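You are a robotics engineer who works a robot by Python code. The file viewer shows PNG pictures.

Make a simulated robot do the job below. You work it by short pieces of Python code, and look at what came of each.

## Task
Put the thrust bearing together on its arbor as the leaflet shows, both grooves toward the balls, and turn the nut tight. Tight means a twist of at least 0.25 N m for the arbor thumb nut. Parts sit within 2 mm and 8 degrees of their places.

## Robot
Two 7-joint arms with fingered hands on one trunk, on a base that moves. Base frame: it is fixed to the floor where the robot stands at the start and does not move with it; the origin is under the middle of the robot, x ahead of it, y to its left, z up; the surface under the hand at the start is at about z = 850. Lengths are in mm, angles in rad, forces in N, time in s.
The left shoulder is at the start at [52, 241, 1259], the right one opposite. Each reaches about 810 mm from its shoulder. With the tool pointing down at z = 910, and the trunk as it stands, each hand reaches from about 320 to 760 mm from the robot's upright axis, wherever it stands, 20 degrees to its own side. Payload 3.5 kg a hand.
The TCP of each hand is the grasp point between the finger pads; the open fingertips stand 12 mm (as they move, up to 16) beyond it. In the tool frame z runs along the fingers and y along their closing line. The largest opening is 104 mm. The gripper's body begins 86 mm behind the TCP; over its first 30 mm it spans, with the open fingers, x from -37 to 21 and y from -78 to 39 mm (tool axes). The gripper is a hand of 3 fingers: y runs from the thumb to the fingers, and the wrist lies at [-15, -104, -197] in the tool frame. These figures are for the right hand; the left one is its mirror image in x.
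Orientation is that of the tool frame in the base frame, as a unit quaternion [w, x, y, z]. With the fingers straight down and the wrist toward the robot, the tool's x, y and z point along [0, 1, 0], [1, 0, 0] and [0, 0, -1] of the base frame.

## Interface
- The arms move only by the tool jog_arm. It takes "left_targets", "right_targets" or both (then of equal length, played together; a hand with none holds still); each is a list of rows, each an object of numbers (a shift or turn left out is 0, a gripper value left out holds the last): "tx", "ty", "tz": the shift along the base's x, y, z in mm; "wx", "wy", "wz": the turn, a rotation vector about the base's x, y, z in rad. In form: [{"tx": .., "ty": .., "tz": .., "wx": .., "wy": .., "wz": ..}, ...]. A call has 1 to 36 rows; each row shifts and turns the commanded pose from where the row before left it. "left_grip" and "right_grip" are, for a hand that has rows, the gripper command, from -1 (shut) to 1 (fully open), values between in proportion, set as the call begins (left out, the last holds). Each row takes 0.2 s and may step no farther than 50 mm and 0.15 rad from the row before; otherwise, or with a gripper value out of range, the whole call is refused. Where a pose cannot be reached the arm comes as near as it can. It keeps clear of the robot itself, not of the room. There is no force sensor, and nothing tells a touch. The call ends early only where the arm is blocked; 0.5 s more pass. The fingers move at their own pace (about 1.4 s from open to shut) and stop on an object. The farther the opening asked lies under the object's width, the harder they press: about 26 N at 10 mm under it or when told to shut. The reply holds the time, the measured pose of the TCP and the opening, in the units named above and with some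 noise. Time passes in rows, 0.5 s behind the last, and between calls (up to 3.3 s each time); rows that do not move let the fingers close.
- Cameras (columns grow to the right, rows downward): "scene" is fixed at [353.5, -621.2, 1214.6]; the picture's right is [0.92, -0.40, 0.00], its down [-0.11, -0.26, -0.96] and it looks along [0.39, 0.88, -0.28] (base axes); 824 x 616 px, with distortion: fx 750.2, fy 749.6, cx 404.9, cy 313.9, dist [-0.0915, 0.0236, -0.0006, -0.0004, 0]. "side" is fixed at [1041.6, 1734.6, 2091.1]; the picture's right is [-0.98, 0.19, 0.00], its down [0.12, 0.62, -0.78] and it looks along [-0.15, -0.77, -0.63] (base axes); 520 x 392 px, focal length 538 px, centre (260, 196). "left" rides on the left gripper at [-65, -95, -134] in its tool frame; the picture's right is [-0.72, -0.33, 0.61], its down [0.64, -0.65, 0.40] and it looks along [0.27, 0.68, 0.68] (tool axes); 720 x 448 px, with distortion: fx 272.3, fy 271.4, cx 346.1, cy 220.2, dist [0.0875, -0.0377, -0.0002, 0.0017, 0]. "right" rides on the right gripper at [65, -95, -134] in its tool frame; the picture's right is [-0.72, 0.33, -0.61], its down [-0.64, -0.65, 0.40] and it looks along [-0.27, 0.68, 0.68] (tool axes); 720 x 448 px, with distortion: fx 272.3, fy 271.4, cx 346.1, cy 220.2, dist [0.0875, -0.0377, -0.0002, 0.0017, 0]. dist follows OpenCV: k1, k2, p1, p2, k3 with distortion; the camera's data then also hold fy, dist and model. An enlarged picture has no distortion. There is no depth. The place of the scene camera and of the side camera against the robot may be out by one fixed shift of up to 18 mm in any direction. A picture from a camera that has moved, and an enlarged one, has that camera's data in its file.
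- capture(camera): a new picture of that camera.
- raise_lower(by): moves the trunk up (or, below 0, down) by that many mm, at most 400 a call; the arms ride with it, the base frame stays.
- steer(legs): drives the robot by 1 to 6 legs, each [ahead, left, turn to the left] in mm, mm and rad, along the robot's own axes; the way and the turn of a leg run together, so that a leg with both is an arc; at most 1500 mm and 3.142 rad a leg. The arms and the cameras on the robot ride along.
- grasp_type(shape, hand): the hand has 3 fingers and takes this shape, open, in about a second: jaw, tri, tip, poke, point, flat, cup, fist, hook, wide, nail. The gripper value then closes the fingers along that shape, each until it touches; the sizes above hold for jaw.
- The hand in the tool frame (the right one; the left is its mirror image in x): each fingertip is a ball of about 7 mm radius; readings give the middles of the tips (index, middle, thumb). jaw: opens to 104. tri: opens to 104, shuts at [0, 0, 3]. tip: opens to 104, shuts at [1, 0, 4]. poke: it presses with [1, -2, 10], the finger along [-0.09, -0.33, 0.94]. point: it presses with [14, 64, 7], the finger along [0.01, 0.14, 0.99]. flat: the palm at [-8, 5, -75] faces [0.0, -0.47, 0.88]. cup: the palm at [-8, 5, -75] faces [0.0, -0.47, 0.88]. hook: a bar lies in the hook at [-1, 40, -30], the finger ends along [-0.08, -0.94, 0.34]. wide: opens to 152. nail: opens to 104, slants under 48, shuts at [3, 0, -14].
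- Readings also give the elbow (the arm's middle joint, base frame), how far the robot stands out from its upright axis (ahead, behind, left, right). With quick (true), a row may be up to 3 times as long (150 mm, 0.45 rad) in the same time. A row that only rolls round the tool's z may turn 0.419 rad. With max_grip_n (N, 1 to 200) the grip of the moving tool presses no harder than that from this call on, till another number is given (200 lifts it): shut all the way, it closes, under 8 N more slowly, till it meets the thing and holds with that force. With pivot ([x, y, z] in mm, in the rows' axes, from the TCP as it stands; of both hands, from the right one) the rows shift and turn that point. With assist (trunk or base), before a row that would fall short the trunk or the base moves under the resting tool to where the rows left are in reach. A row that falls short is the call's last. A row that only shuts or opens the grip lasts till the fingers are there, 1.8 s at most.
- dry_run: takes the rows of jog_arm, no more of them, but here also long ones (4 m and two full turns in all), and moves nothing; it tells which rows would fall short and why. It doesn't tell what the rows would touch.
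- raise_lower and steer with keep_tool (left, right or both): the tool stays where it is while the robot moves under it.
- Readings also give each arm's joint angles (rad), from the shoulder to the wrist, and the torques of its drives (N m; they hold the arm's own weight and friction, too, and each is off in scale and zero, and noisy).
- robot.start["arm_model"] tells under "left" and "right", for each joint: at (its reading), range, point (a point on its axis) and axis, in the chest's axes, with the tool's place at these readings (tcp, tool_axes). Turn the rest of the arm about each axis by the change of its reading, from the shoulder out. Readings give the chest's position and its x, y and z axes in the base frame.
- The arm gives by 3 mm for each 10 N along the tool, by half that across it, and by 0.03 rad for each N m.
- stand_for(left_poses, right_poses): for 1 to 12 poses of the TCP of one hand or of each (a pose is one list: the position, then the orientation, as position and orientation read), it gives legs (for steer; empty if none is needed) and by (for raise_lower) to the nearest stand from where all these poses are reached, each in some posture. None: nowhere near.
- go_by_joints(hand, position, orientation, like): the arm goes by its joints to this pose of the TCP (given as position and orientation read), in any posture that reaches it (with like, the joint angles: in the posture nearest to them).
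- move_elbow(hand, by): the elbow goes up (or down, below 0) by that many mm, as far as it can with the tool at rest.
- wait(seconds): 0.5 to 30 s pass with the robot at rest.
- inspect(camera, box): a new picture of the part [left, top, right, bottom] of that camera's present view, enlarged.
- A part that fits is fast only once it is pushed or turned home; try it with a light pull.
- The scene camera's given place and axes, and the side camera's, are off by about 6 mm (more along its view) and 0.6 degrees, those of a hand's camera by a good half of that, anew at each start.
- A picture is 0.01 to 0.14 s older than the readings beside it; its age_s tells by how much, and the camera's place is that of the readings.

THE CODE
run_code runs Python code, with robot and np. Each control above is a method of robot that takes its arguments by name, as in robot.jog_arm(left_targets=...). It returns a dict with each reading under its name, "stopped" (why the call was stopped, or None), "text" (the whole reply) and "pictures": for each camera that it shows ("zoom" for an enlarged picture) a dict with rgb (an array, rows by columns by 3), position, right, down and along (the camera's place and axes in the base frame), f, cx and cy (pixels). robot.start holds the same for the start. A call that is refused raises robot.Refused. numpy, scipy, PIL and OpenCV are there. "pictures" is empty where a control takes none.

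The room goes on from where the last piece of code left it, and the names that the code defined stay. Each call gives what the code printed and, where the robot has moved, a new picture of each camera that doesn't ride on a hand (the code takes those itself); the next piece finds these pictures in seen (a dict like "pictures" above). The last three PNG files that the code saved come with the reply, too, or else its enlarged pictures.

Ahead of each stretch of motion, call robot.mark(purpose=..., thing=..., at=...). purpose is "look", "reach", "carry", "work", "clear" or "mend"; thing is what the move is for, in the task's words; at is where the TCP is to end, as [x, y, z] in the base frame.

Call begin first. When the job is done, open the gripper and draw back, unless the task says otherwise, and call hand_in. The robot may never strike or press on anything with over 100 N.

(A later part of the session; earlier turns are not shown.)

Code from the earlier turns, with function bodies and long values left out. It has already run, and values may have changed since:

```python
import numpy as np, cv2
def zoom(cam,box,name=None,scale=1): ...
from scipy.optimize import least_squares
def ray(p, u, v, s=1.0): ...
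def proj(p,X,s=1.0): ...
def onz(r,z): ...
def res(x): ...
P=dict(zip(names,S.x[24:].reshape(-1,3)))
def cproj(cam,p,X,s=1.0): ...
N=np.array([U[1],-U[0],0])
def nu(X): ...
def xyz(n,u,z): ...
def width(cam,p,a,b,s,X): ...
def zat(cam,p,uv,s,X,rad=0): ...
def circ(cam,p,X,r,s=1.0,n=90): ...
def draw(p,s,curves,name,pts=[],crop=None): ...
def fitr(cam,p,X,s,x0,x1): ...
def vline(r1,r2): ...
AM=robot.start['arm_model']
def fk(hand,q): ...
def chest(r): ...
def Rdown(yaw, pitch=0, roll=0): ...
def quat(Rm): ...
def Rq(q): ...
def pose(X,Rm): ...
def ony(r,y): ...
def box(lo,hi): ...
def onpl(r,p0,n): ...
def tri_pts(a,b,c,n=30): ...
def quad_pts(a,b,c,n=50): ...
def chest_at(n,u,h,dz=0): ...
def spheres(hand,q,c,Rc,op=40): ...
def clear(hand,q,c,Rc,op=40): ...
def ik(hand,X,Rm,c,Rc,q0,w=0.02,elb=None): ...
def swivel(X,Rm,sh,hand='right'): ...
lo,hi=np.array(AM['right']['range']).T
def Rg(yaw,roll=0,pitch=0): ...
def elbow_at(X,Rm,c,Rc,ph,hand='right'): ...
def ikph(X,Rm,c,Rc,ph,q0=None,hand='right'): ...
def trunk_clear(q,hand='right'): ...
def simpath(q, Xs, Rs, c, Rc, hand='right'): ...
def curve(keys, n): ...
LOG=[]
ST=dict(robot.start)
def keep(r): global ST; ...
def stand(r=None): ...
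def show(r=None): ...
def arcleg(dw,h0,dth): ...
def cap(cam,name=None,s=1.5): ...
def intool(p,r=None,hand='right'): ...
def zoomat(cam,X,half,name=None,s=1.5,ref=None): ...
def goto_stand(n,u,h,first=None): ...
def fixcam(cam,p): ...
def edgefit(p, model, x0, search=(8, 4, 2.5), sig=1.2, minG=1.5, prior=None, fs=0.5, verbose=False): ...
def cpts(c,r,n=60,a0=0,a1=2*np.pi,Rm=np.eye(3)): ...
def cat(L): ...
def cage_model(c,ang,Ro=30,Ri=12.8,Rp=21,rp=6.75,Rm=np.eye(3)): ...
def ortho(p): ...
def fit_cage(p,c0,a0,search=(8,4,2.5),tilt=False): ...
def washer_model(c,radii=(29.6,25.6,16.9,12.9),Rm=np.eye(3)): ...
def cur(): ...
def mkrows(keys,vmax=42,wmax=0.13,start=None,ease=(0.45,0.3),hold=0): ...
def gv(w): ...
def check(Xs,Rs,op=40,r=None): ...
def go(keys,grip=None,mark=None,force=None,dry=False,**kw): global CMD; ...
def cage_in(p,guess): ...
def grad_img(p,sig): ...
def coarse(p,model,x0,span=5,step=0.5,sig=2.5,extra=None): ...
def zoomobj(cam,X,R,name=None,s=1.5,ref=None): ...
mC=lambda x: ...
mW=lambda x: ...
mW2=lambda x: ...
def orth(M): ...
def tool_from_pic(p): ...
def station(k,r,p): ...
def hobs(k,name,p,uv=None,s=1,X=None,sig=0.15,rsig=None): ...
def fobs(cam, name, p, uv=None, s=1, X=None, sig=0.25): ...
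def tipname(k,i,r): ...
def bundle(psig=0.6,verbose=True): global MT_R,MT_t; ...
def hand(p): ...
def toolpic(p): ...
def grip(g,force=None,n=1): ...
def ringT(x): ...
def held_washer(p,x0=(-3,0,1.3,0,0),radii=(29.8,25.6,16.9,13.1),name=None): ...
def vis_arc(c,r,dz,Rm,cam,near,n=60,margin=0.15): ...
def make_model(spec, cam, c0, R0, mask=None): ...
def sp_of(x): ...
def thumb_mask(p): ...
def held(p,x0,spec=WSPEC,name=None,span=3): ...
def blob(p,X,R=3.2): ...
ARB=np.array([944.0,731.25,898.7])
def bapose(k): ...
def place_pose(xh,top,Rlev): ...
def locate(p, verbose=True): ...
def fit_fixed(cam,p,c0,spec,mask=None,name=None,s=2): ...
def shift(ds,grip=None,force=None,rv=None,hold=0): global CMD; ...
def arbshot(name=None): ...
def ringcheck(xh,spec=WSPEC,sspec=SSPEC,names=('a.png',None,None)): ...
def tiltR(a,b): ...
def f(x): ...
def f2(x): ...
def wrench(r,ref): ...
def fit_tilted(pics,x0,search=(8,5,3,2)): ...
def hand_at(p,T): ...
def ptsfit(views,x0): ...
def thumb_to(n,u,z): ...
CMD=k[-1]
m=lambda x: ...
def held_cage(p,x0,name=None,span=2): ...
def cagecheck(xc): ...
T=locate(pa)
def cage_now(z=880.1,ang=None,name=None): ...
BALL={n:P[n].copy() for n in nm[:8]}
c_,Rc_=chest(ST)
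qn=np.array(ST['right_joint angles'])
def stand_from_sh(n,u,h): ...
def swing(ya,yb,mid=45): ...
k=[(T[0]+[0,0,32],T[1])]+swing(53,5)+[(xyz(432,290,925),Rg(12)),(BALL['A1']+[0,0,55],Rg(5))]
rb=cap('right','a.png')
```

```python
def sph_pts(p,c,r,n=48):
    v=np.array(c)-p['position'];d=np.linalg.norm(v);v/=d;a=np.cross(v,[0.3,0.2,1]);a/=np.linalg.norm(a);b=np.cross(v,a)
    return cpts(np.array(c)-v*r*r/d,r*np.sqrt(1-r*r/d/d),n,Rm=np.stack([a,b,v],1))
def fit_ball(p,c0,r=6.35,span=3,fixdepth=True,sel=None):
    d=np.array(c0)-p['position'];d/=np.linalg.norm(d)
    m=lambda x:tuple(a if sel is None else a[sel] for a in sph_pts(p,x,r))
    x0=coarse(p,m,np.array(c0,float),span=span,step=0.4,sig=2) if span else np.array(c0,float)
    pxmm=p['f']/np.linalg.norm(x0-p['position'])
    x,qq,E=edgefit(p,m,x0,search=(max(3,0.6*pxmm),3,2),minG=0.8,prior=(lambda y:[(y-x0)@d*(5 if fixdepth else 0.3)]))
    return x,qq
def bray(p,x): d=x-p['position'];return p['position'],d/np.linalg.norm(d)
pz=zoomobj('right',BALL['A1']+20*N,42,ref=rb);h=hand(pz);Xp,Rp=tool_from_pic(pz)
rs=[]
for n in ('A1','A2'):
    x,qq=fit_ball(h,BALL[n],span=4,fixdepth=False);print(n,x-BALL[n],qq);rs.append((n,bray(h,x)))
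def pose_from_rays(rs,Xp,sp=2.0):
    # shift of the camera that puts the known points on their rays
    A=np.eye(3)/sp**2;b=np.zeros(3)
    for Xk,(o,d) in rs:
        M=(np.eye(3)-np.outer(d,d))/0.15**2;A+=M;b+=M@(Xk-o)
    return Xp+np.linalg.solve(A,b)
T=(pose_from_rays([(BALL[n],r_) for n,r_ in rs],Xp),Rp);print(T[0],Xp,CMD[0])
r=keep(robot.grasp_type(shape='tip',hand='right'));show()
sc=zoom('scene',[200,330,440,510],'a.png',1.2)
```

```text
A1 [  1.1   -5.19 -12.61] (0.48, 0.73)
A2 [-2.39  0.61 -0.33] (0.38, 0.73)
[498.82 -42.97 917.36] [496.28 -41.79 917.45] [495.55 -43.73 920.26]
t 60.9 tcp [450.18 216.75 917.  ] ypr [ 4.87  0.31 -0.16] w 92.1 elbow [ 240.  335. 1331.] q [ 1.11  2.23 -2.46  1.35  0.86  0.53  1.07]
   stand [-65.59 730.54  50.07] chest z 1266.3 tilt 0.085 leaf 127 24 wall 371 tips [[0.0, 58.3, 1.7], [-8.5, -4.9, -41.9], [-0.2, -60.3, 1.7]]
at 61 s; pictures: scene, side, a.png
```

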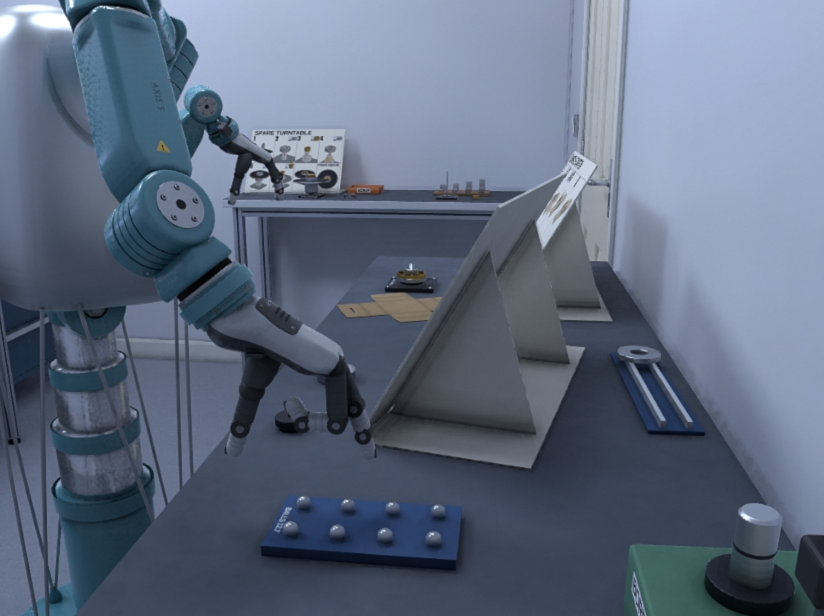

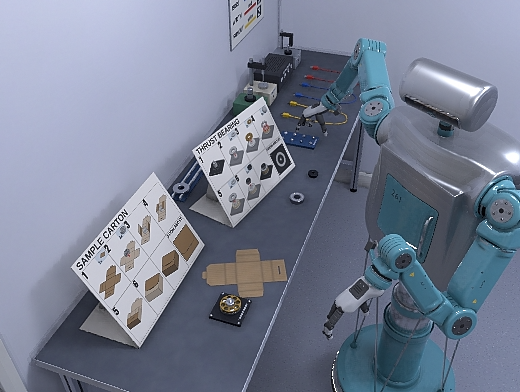

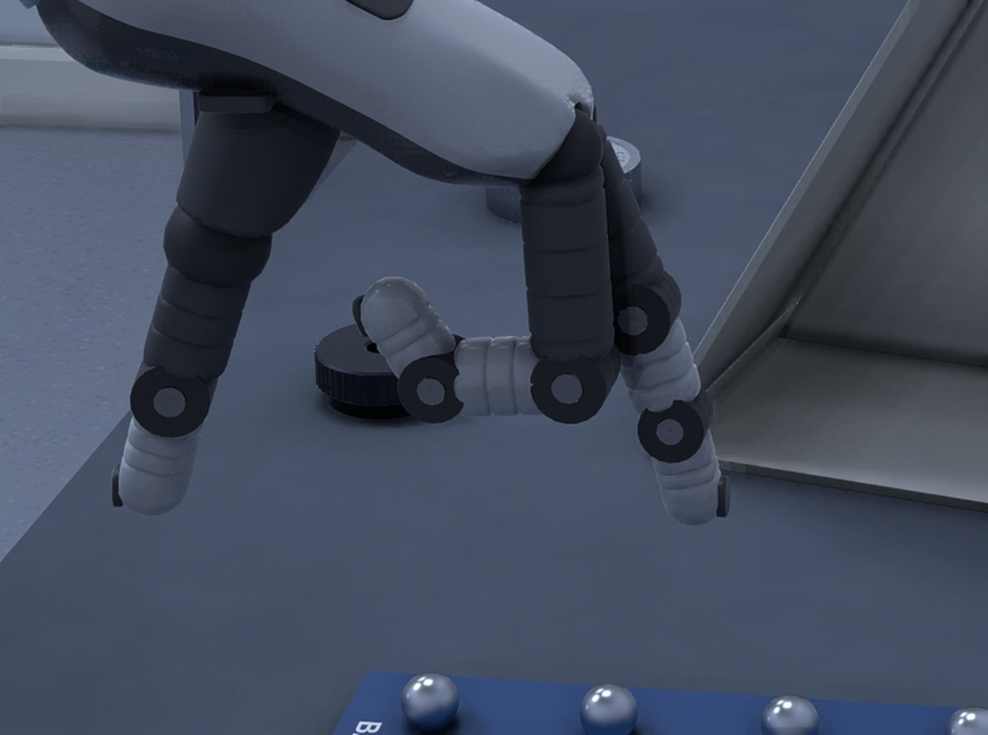

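```python
T=(np.array([497.8,-43.2,917.3]),T[1])
go([(BALL['A1']+[0,0,22],Rg(5))],start=T,grip=gv(26),vmax=10,hold=2)
rb=cap('right');pz=zoom('right',[260,220,400,307],'a.png',1.5)
sc=zoom('scene',[240,440,378,543],'b.png',1.3);sd=zoom('side',[280,115,330,155],'c.png',2)
```

```text
t 64.7 tcp [446.4  215.09 888.7 ] ypr [ 5.34  0.31 -0.16] w 28.2 elbow [ 236.  329. 1303.] q [ 1.27  2.21 -2.56  1.27  0.8   0.52  1.08]
   stand [-65.59 730.54  50.07] chest z 1265.8 tilt 0.085 leaf 131 24 wall 373 tips [[0.2, 19.7, 3.3], [-8.8, -3.1, -46.0], [0.0, -24.6, 2.9]]
at 65 s; pictures: scene, side, a.png, b.png, c.png
```

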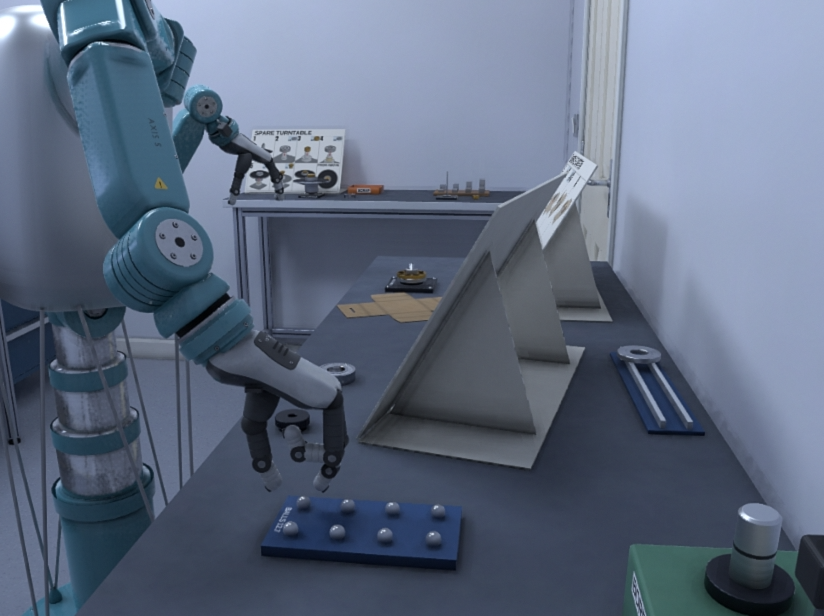

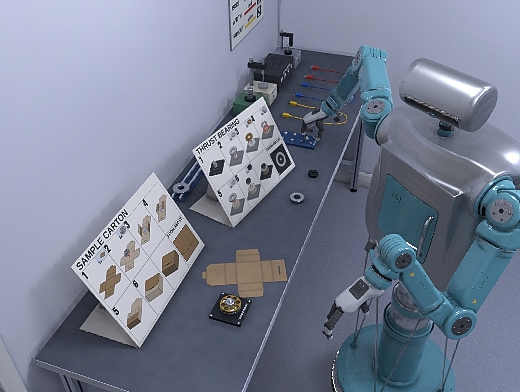

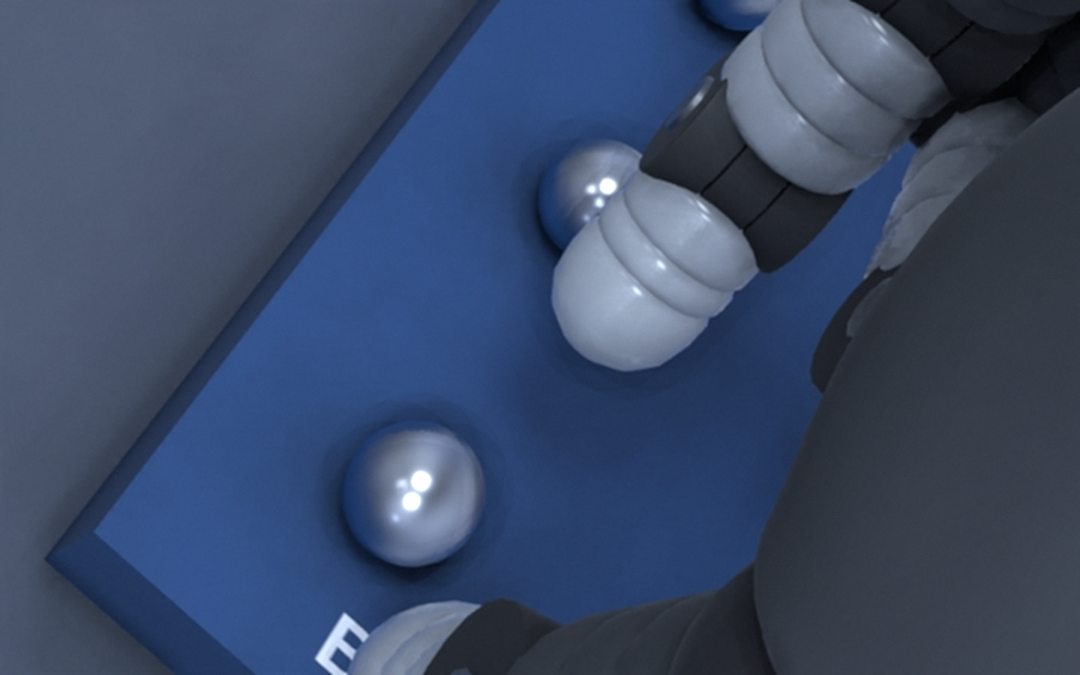

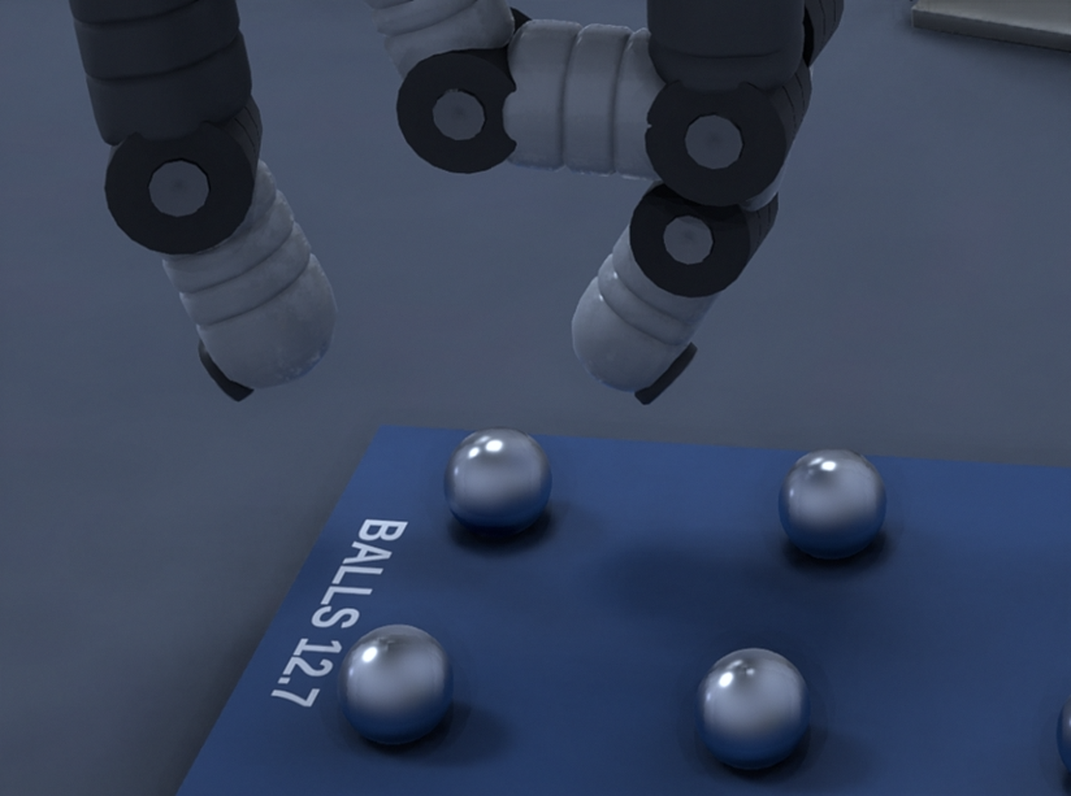

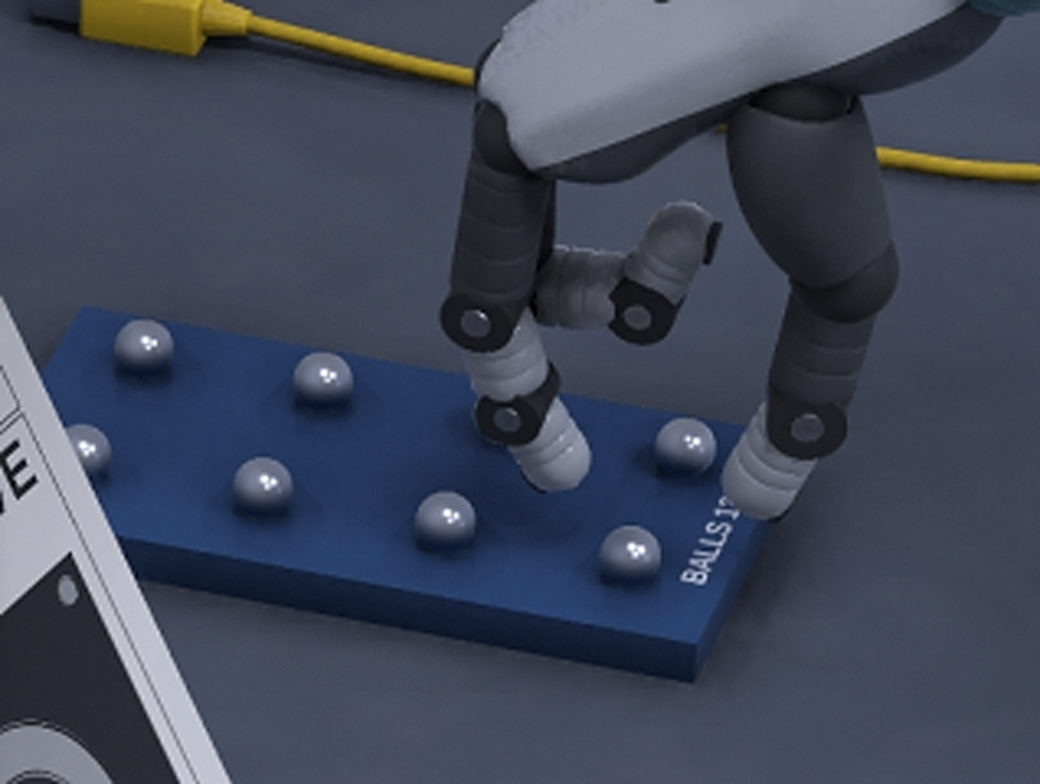

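```python
h=hand(pz);Xp,Rp=tool_from_pic(pz);ps=fixcam('scene',sc)
g=onz(ray(h,414,494,1.5),865.26);xb,qq=fit_ball(h,g,span=0,fixdepth=False);print('ball (hand)',xb-BALL['A1'],qq,'in tool',Rp.T@(xb-Xp))
draw(h,1.5,[proj(h,sph_pts(h,xb,6.35)[0],1.5)],'a.png')
for n in ('A1','A2','B1','B2'):
    x,qq=fit_ball(ps,BALL[n],span=1);print(n,x-BALL[n],qq)
ri=ray(ps,626,335,1.3);rt=ray(ps,270,322,1.3);hi=ray(h,630,292,1.5);rb_=bray(h,xb)
ti,tt=np.array(ST['right_fingertips'][0]),np.array(ST['right_fingertips'][2])
def off(X,r_): o,d=r_;e=X-o;return e-d*(e@d)
def f(x):
    X=Xp+x[:3];I=X+Rp@x[3:6];Th=X+Rp@x[6:9]
    return np.r_[off(BALL['A1']-x[:3],rb_)/0.15,off(I,ri)/0.4,off(Th,rt)/0.6,off(I-x[:3],hi)/0.4,(x[3:6]-ti)/0.7,(x[6:9]-tt)/0.7,x[:3]/1.5]
so=least_squares(f,np.r_[0,0,0,ti,tt]);print(so.x,so.fun.round(1));T=(Xp+so.x[:3],Rp);print('tcp',T[0],'cmd',CMD[0],'ball in tool',Rp.T@(BALL['A1']-T[0]))
draw(ps,1.3,[proj(ps,sph_pts(ps,T[0]+Rp@v,7)[0],1.3) for v in (so.x[3:6],so.x[6:9])],'b.png')
hi=np.array(AM['right']['range']).T[1]
```

```text
ball (hand) [ 0.46 -0.92 -2.86] (0.4, 0.96) in tool [ 0.36  2.98 27.08]
A1 [-0.21 -0.46  0.2 ] (0.35, 0.79)
A2 [-0.17 -0.15  0.07] (0.33, 0.83)
B1 [ 0.06  0.53 -0.19] (0.34, 0.85)
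B2 [-0.04  0.2  -0.14] (0.36, 0.81)
[  0.48  -0.75   0.05  -0.32  18.     3.8   -0.06 -24.34   3.13] [ 0.6 -0.1  0.2  1.6 -0.2  0.5 -0.3  0.2  0.3 -0.1 -0.  -0.1 -0.7 -2.4  0.7 -0.1  0.4  0.3  0.3 -0.5  0. ]
tcp [493.72 -44.41 889.55] cmd [495.55 -43.73 887.26] ball in tool [ 1.46  1.41 24.28]
at 65 s; pictures: a.png, b.png
```

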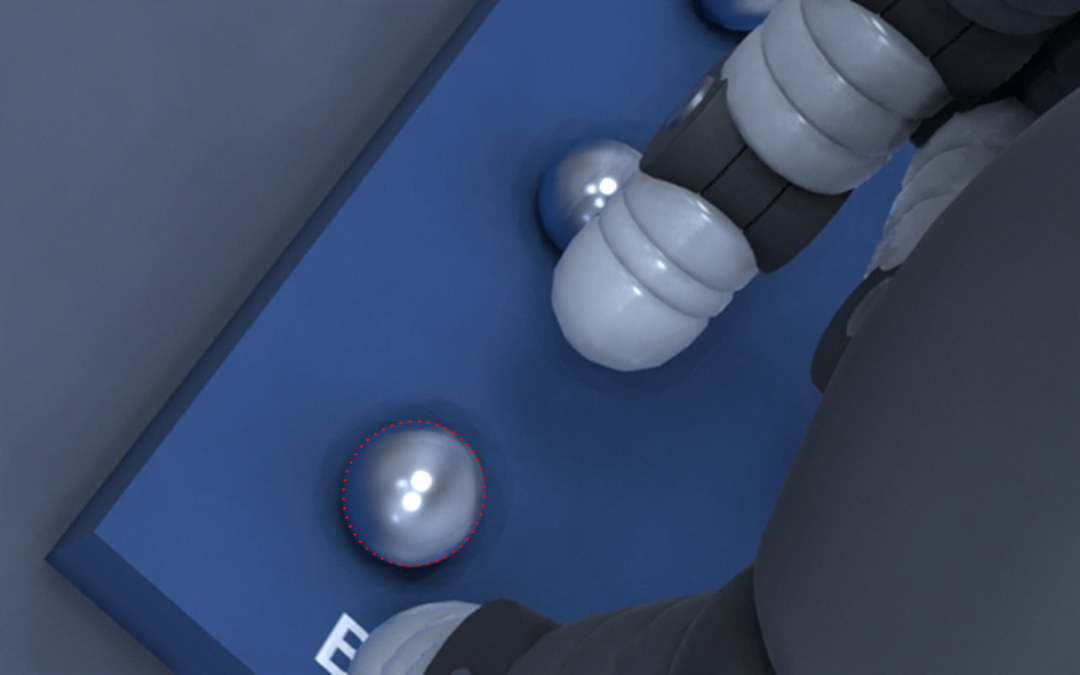

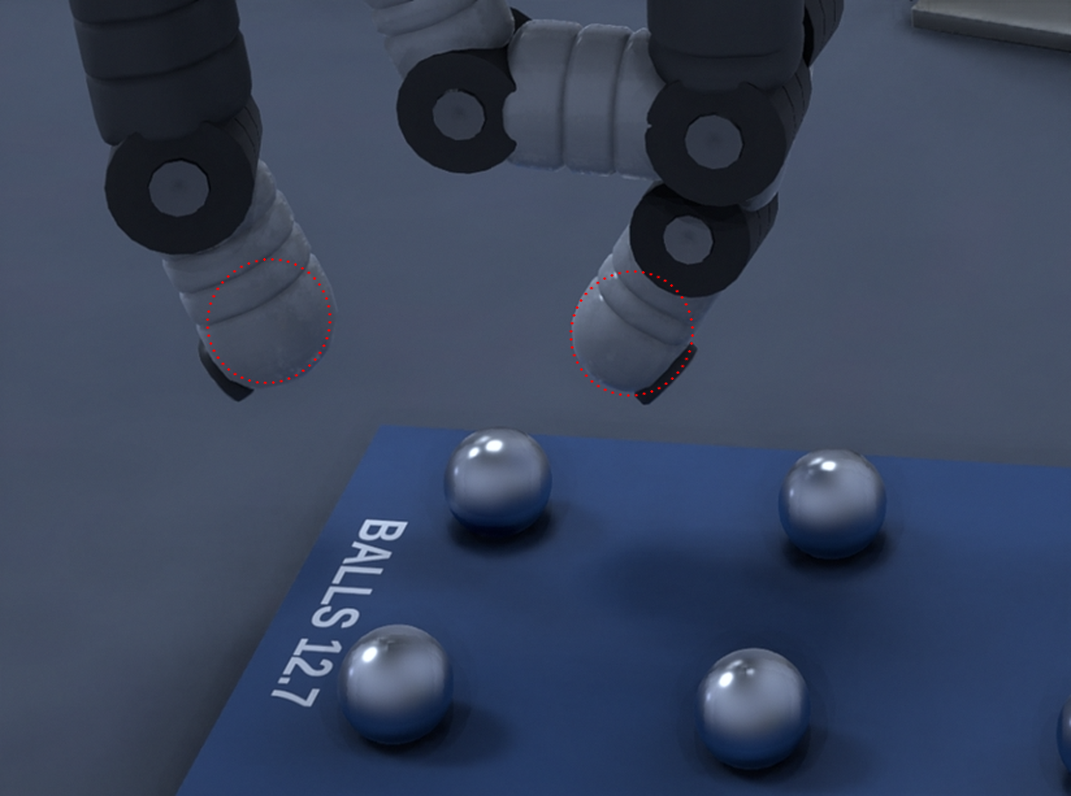

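```python
d=T[1]@np.array([1.16,3.2,18.7])
shift([d*[.55,.55,.3],d*[.35,.35,.35],d*[.1,.1,.25],d*[0,0,.1]],grip=gv(20))
pz=zoom('right',[275,230,395,305],'a.png',1.5)
sc=zoom('scene',[250,455,360,537],'b.png',1.3)
```

```text
t 66.0 tcp [449.61 215.95 871.7 ] ypr [ 5.34  0.2  -0.1 ] w 20.7 elbow [ 222.  324. 1280.] q [ 1.42  2.26 -2.56  1.24  0.57  0.46  1.21]
   stand [-65.59 730.54  50.07] chest z 1264.7 tilt 0.086 leaf 128 23 wall 370 tips [[0.1, 16.6, 4.5], [-8.6, -4.0, -46.4], [0.5, -17.0, 2.2]]
at 66 s; pictures: scene, side, a.png, b.png
```

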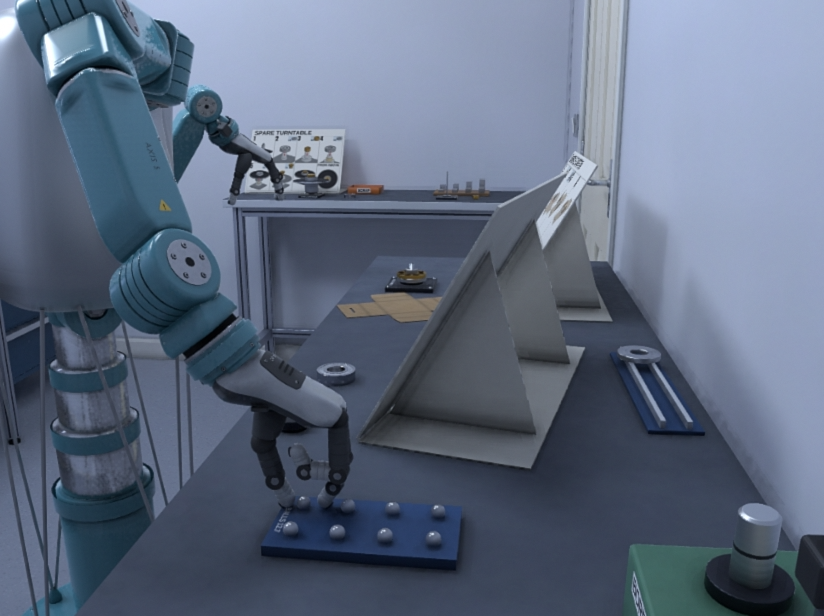

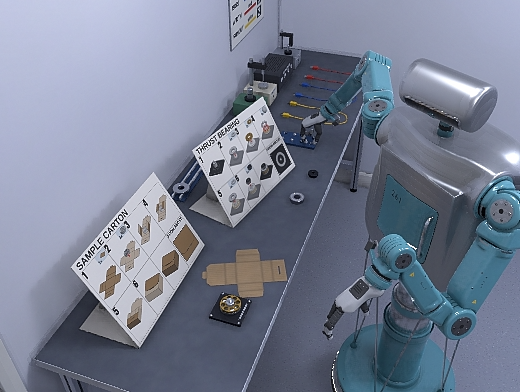

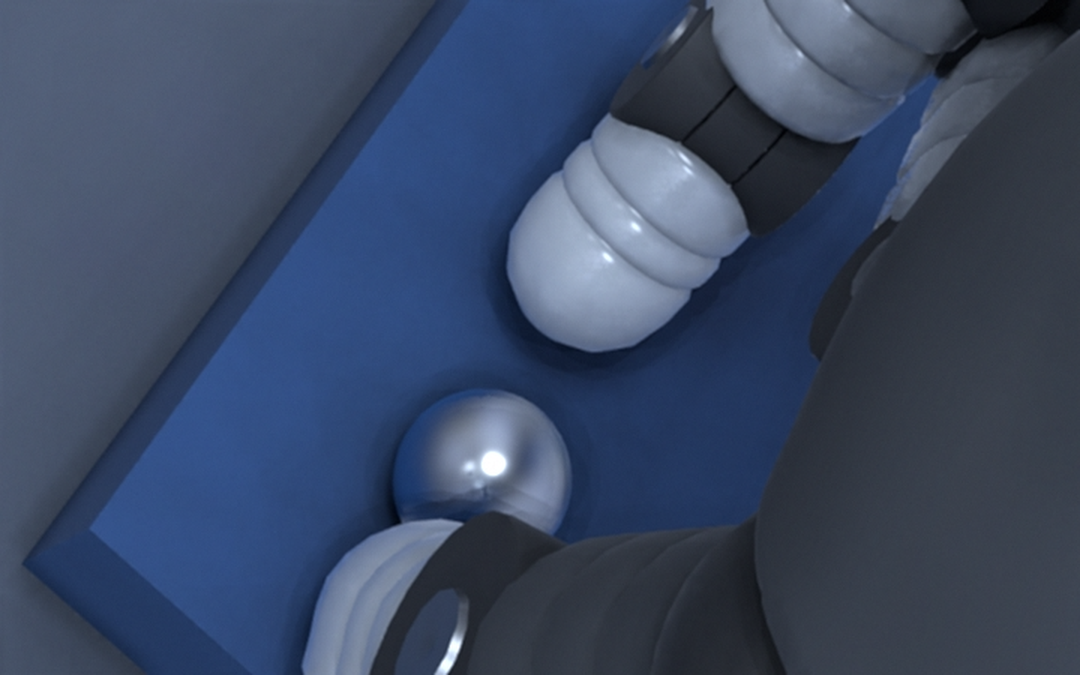

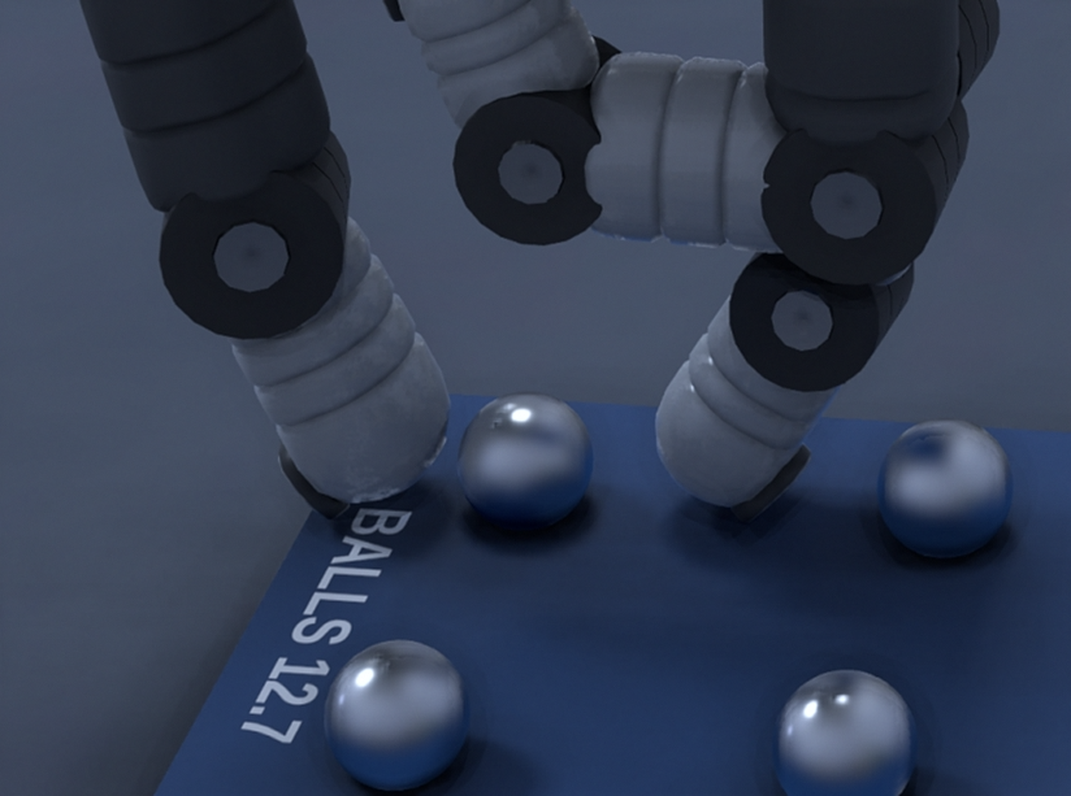

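```python
h=hand(pz);Xp,Rp=tool_from_pic(pz);ps=fixcam('scene',sc)
def topsel(p,c,r,n=48):
    uv=proj(p,sph_pts(p,c,r,n)[0]);return uv[:,1]<uv[:,1].mean()+0.35*np.ptp(uv[:,1])/2
g=onz(ray(h,482,477,1.5),865.26);xb,qq=fit_ball(h,g,r=6.25,span=0,fixdepth=False,sel=topsel(h,g,6.25));print('ball (hand)',xb-BALL['A1'],qq,'in tool',Rp.T@(xb-Xp))
ri=ray(ps,729,432,1.3);rt=ray(ps,366,419,1.3);hray=ray(h,598,262,1.5);rb_=bray(h,xb)
ti,tt=np.array(ST['right_fingertips'][0]),np.array(ST['right_fingertips'][2])
def f(x):
    X=Xp+x[:3];I=X+Rp@x[3:6];Th=X+Rp@x[6:9]
    return np.r_[off(BALL['A1']-x[:3],rb_)/0.15,off(I,ri)/0.3,off(Th,rt)/0.5,off(I-x[:3],hray)/0.3,(x[3:6]-ti)/0.7,(x[6:9]-tt)/0.7,x[:3]/1.5]
so=least_squares(f,np.r_[0,0,0,ti,tt]);print(so.x,so.fun.round(1));T=(Xp+so.x[:3],Rp);print('tcp',T[0],'cmd',CMD[0],'ball in tool',Rp.T@(BALL['A1']-T[0]))
draw(ps,1.3,[proj(ps,sph_pts(ps,T[0]+Rp@v,r_)[0],1.3) for v,r_ in ((so.x[3:6],6.7),(so.x[6:9],7.6))],'b.png')
draw(h,1.5,[proj(h,sph_pts(h,xb,6.25)[0],1.5)]+[proj(h,sph_pts(h,Xp+Rp@v,r_)[0],1.5) for v,r_ in ((so.x[3:6],6.7),(so.x[6:9],7.6))],'a.png')
print('tray top',P['TA1'][2],P['TB1'][2],P['TA4'][2],'balls',[BALL[n][2].round(2) for n in BALL])
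```

```text
ball (hand) [-0.57  0.77  1.15] (0.17, 1.0) in tool [-0.32 -2.95  5.91]
[  0.25  -0.22  -0.34  -0.35  16.74   3.7    0.12 -17.22   2.79] [ 0.1  0.   0.  -0.1 -0.1 -0.3  0.4  0.3  0.6  0.2  0.4 -0.2 -0.6  0.2 -1.1 -0.5 -0.3  0.8  0.2 -0.1 -0.2]
tcp [498.04 -44.16 871.98] cmd [498.89 -44.08 868.56] ball in tool [-0.68 -2.42  6.72]
tray top 860.0675964542912 860.0684300485266 859.8637728886574 balls [np.float64(865.26), np.float64(865.26), np.float64(865.24), np.float64(865.25), np.float64(865.15), np.float64(865.21), np.float64(865.25), np.float64(865.26)]
at 66 s; pictures: b.png, a.png
```

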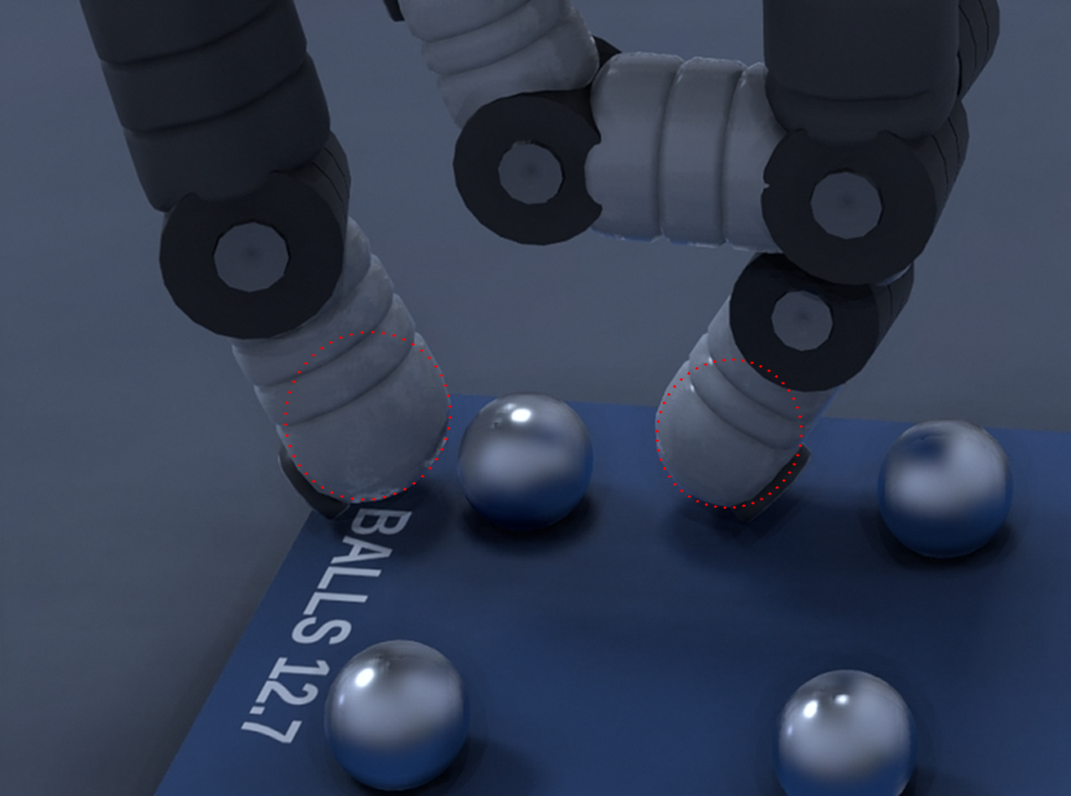

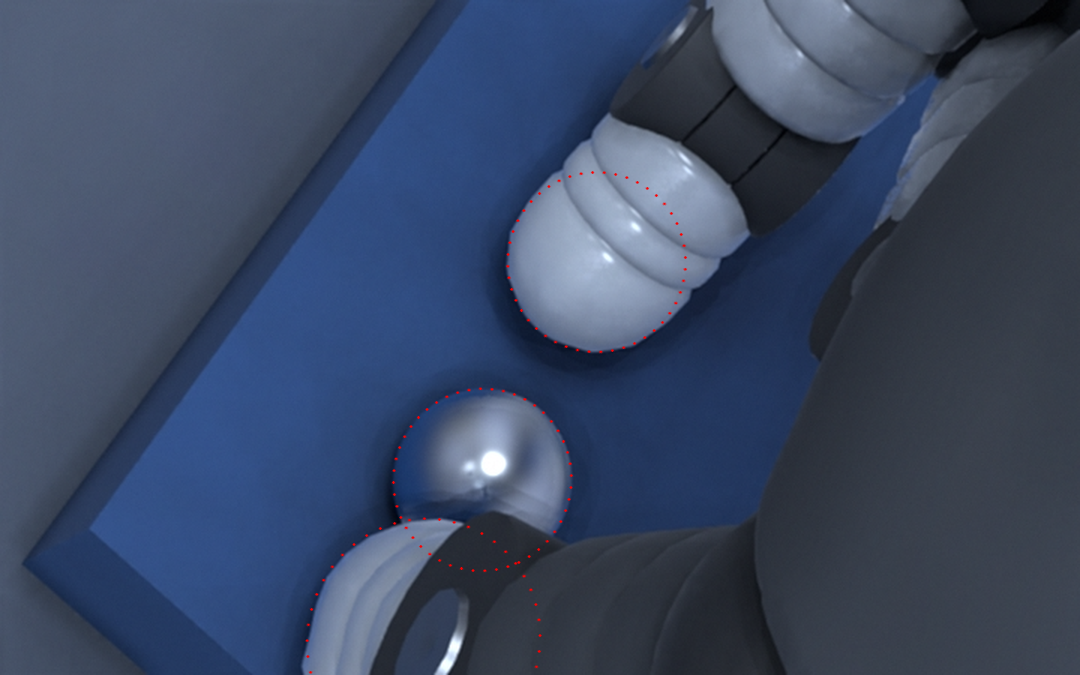

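```python
TI=np.array([-0.35,16.74,3.7]);TT=np.array([0.12,-17.22,2.79])
def arcsel(p,c,r,a0,a1,n=48):
    uv=proj(p,sph_pts(p,c,r,n)[0]);d=uv-uv.mean(0);a=np.degrees(np.arctan2(d[:,1],d[:,0]))%360;return (a>=a0)&(a<=a1) if a0<a1 else (a>=a0)|(a<=a1)
def at_ball(n,names=('a.png','b.png'),zt=None):
    # true tool pose next to tray ball n
    B=BALL[n];r0=cap('right');h0=hand(r0);uv=proj(h0,B)[0]
    pz=zoom('right',[int(v) for v in (uv[0]-52,uv[1]-45,uv[0]+68,uv[1]+30)]);h=hand(pz);Xp,Rp=tool_from_pic(pz)
    low=(Rp.T@(B-Xp))[2]<14
    xb,qq=fit_ball(h,B,r=6.25,span=3,fixdepth=True,sel=arcsel(h,B,6.25,165,25) if low else None);rb_=bray(h,xb)
    T0=pose_from_rays([(B,rb_)],Xp,1.0);s0=cap('scene');uv=cproj('scene',s0,T0)[0]
    sc=zoom('scene',[int(v) for v in (uv[0]-69,uv[1]-60,uv[0]+69,uv[1]+43)]);ps=fixcam('scene',sc)
    ci=T0+Rp@TI;ct=T0+Rp@TT
    xi,q1=fit_ball(ps,ci,r=6.7,span=1.2,sel=arcsel(ps,ci,6.7,85,215));xt,q2=fit_ball(ps,ct,r=7.6,span=1.2,sel=arcsel(ps,ct,7.6,330,100))
    ci=Xp+Rp@TI;xh_,q3=fit_ball(h,ci,r=6.7,span=1.2,sel=arcsel(h,ci,6.7,40,215))
    ri,rt,hr=bray(ps,xi),bray(ps,xt),bray(h,xh_)
    def f(x):
        X=Xp+x[:3];I=X+Rp@x[3:6];Th=X+Rp@x[6:9]
        return np.r_[off(B-x[:3],rb_)/0.15,off(I,ri)/0.25,off(Th,rt)/0.3,off(I-x[:3],hr)/0.2,(x[3:6]-TI)/[.3,1,.3],(x[6:9]-TT)/[.3,1,.3],x[:3]/[1.5,1.5,0.8]]
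    so=least_squares(f,np.r_[0,0,0,TI,TT],loss='soft_l1');T=(Xp+so.x[:3],Rp);b=Rp.T@(B-T[0])
    print('ball in tool',b,'index',so.x[3:6],'thumb',so.x[6:9],'corr',so.x[:3],'res',np.abs(so.fun).max().round(1),qq,q1,q2,q3)
    if names[0]: draw(h,1.2,[proj(h,sph_pts(h,xb,6.25)[0],1.2),proj(h,sph_pts(h,xh_,6.7)[0],1.2)],names[0])
    if names[1]: draw(ps,1.0,[proj(ps,sph_pts(ps,xi,6.7)[0]),proj(ps,sph_pts(ps,xt,7.6)[0])],names[1])
    return T,b,so.x[3:6],so.x[6:9]
shift([T[1]@np.array([-0.6,-2.6,1.5])],hold=1)
T,b,ti,tt=at_ball('A1')
```

```text
t 66.9 tcp [446.94 217.5  872.9 ] ypr [ 5.44 -0.26 -0.25] w 23.3 elbow [ 218.  323. 1279.] q [ 1.43  2.27 -2.56  1.24  0.57  0.46  1.2 ]
   stand [-65.59 730.54  50.07] chest z 1264.6 tilt 0.086 leaf 129 23 wall 373 tips [[0.3, 18.8, 3.5], [-8.6, -4.0, -46.4], [-0.3, -17.7, 2.5]]
ball in tool [-0.25 -0.49  6.56] index [-0.22 17.69  3.57] thumb [  0.05 -18.39   2.88] corr [-0.02 -1.01  0.63] res 1.2 (0.16, 1.0) (0.4, 0.89) (0.31, 0.88) (0.43, 0.96)
at 67 s; pictures: scene, side, a.png, b.png
```

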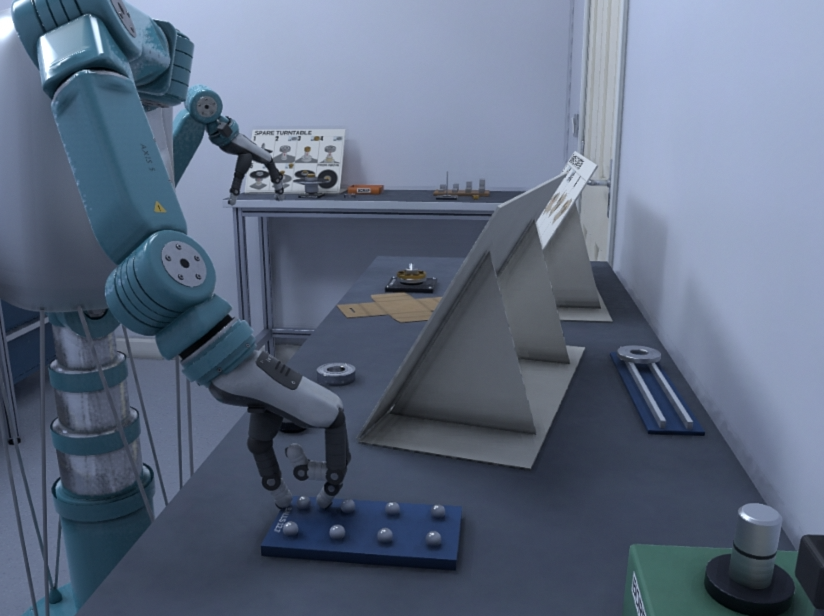

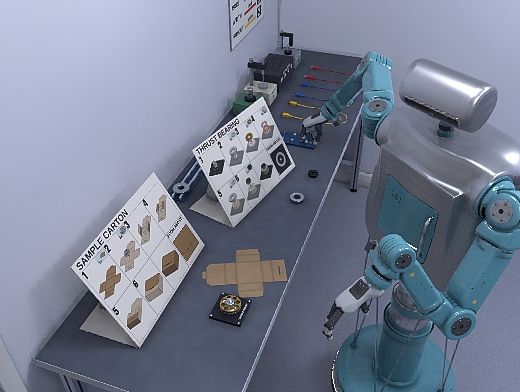

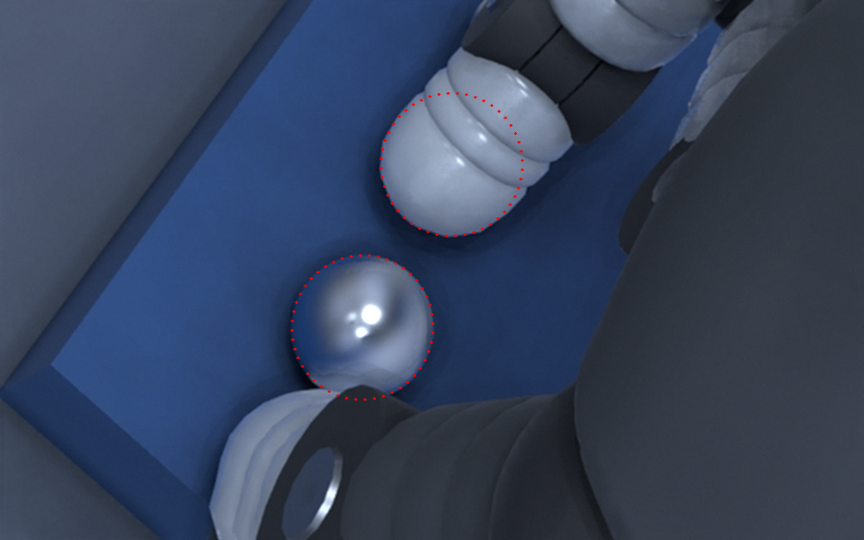

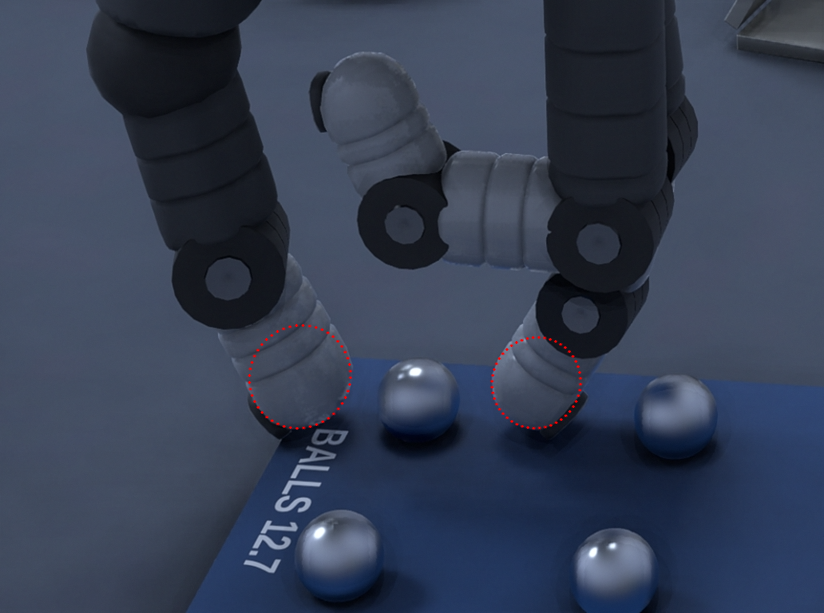

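```python
for r_ in LOG[-5:]: print(r_['t'],r_['right_joint torques'],r_['right_position'],r_['chest position'][2],wrench(r_,LOG[-4])[0])
sc=zoom('scene',[270,480,340,525],'a.png',1.3)
```

```text
60.0 [-5.56, 6.29, 2.76, -2.28, 0.45, 0.47, 0.0] [497.5, -44.2, 916.9] 1266.3 [-0.55  0.15 -0.23]
60.9 [-5.75, 6.33, 2.42, -2.3, 0.36, 0.49, 0.02] [497.7, -44.0, 917.0] 1266.3 [-0. -0. -0.]
64.7 [-6.24, 4.54, 2.88, -2.04, 0.37, 0.41, -0.01] [493.6, -43.5, 888.7] 1265.8 [-1.48  0.94  2.57]
66.0 [-6.56, 2.34, 2.78, -1.6, 0.18, 0.2, -0.02] [496.8, -44.4, 871.7] 1264.7 [-3.28  2.13  6.17]
66.9 [-6.88, 3.3, 1.38, -1.4, -0.19, -0.57, -0.09] [495.3, -41.7, 872.9] 1264.6 [-1.1   2.07  8.69]
at 67 s; pictures: a.png
```

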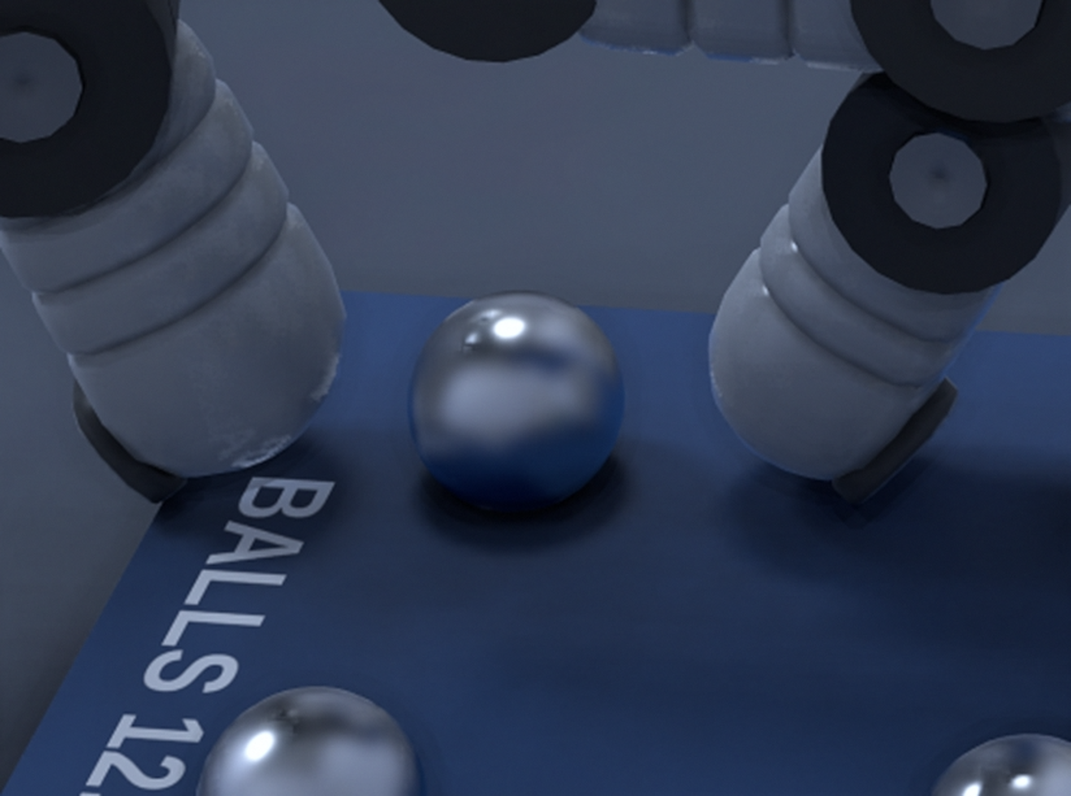

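```python
def held_ball(name=None,x0=(0,0,6.5)):
    pz=zoom('right',[275,230,395,305]);p=toolpic(pz);x0=np.array(x0,float)
    xb,qq=fit_ball(p,x0,r=6.25,span=3,fixdepth=False,sel=arcsel(p,x0,6.25,165,25))
    if name: draw(p,1.5,[proj(p,sph_pts(p,xb,6.25)[0],1.5)],name)
    return xb,qq
shift([(0,0,1.5)],grip=-1,force=4,hold=1)
print(ST['right_joint torques'],held_ball('a.png'))
sc=zoom('scene',[260,470,350,537],'b.png',1.3)
```

```text
t 67.4 tcp [447.72 215.41 872.6 ] ypr [ 5.34 -0.1  -0.2 ] w 21.9 elbow [ 220.  324. 1281.] q [ 1.42  2.27 -2.56  1.24  0.57  0.46  1.2 ]
   stand [-65.67 730.49  50.07] chest z 1264.6 tilt 0.086 leaf 131 23 wall 374 tips [[-0.2, 17.4, 4.2], [-8.6, -4.0, -46.4], [-0.3, -17.7, 2.5]]
[-6.62, 2.36, 3.04, -1.83, 0.35, 0.33, 0.04] (array([1.03, 0.28, 6.11]), (0.14, 1.0))
at 69 s; pictures: scene, side, a.png, b.png
```

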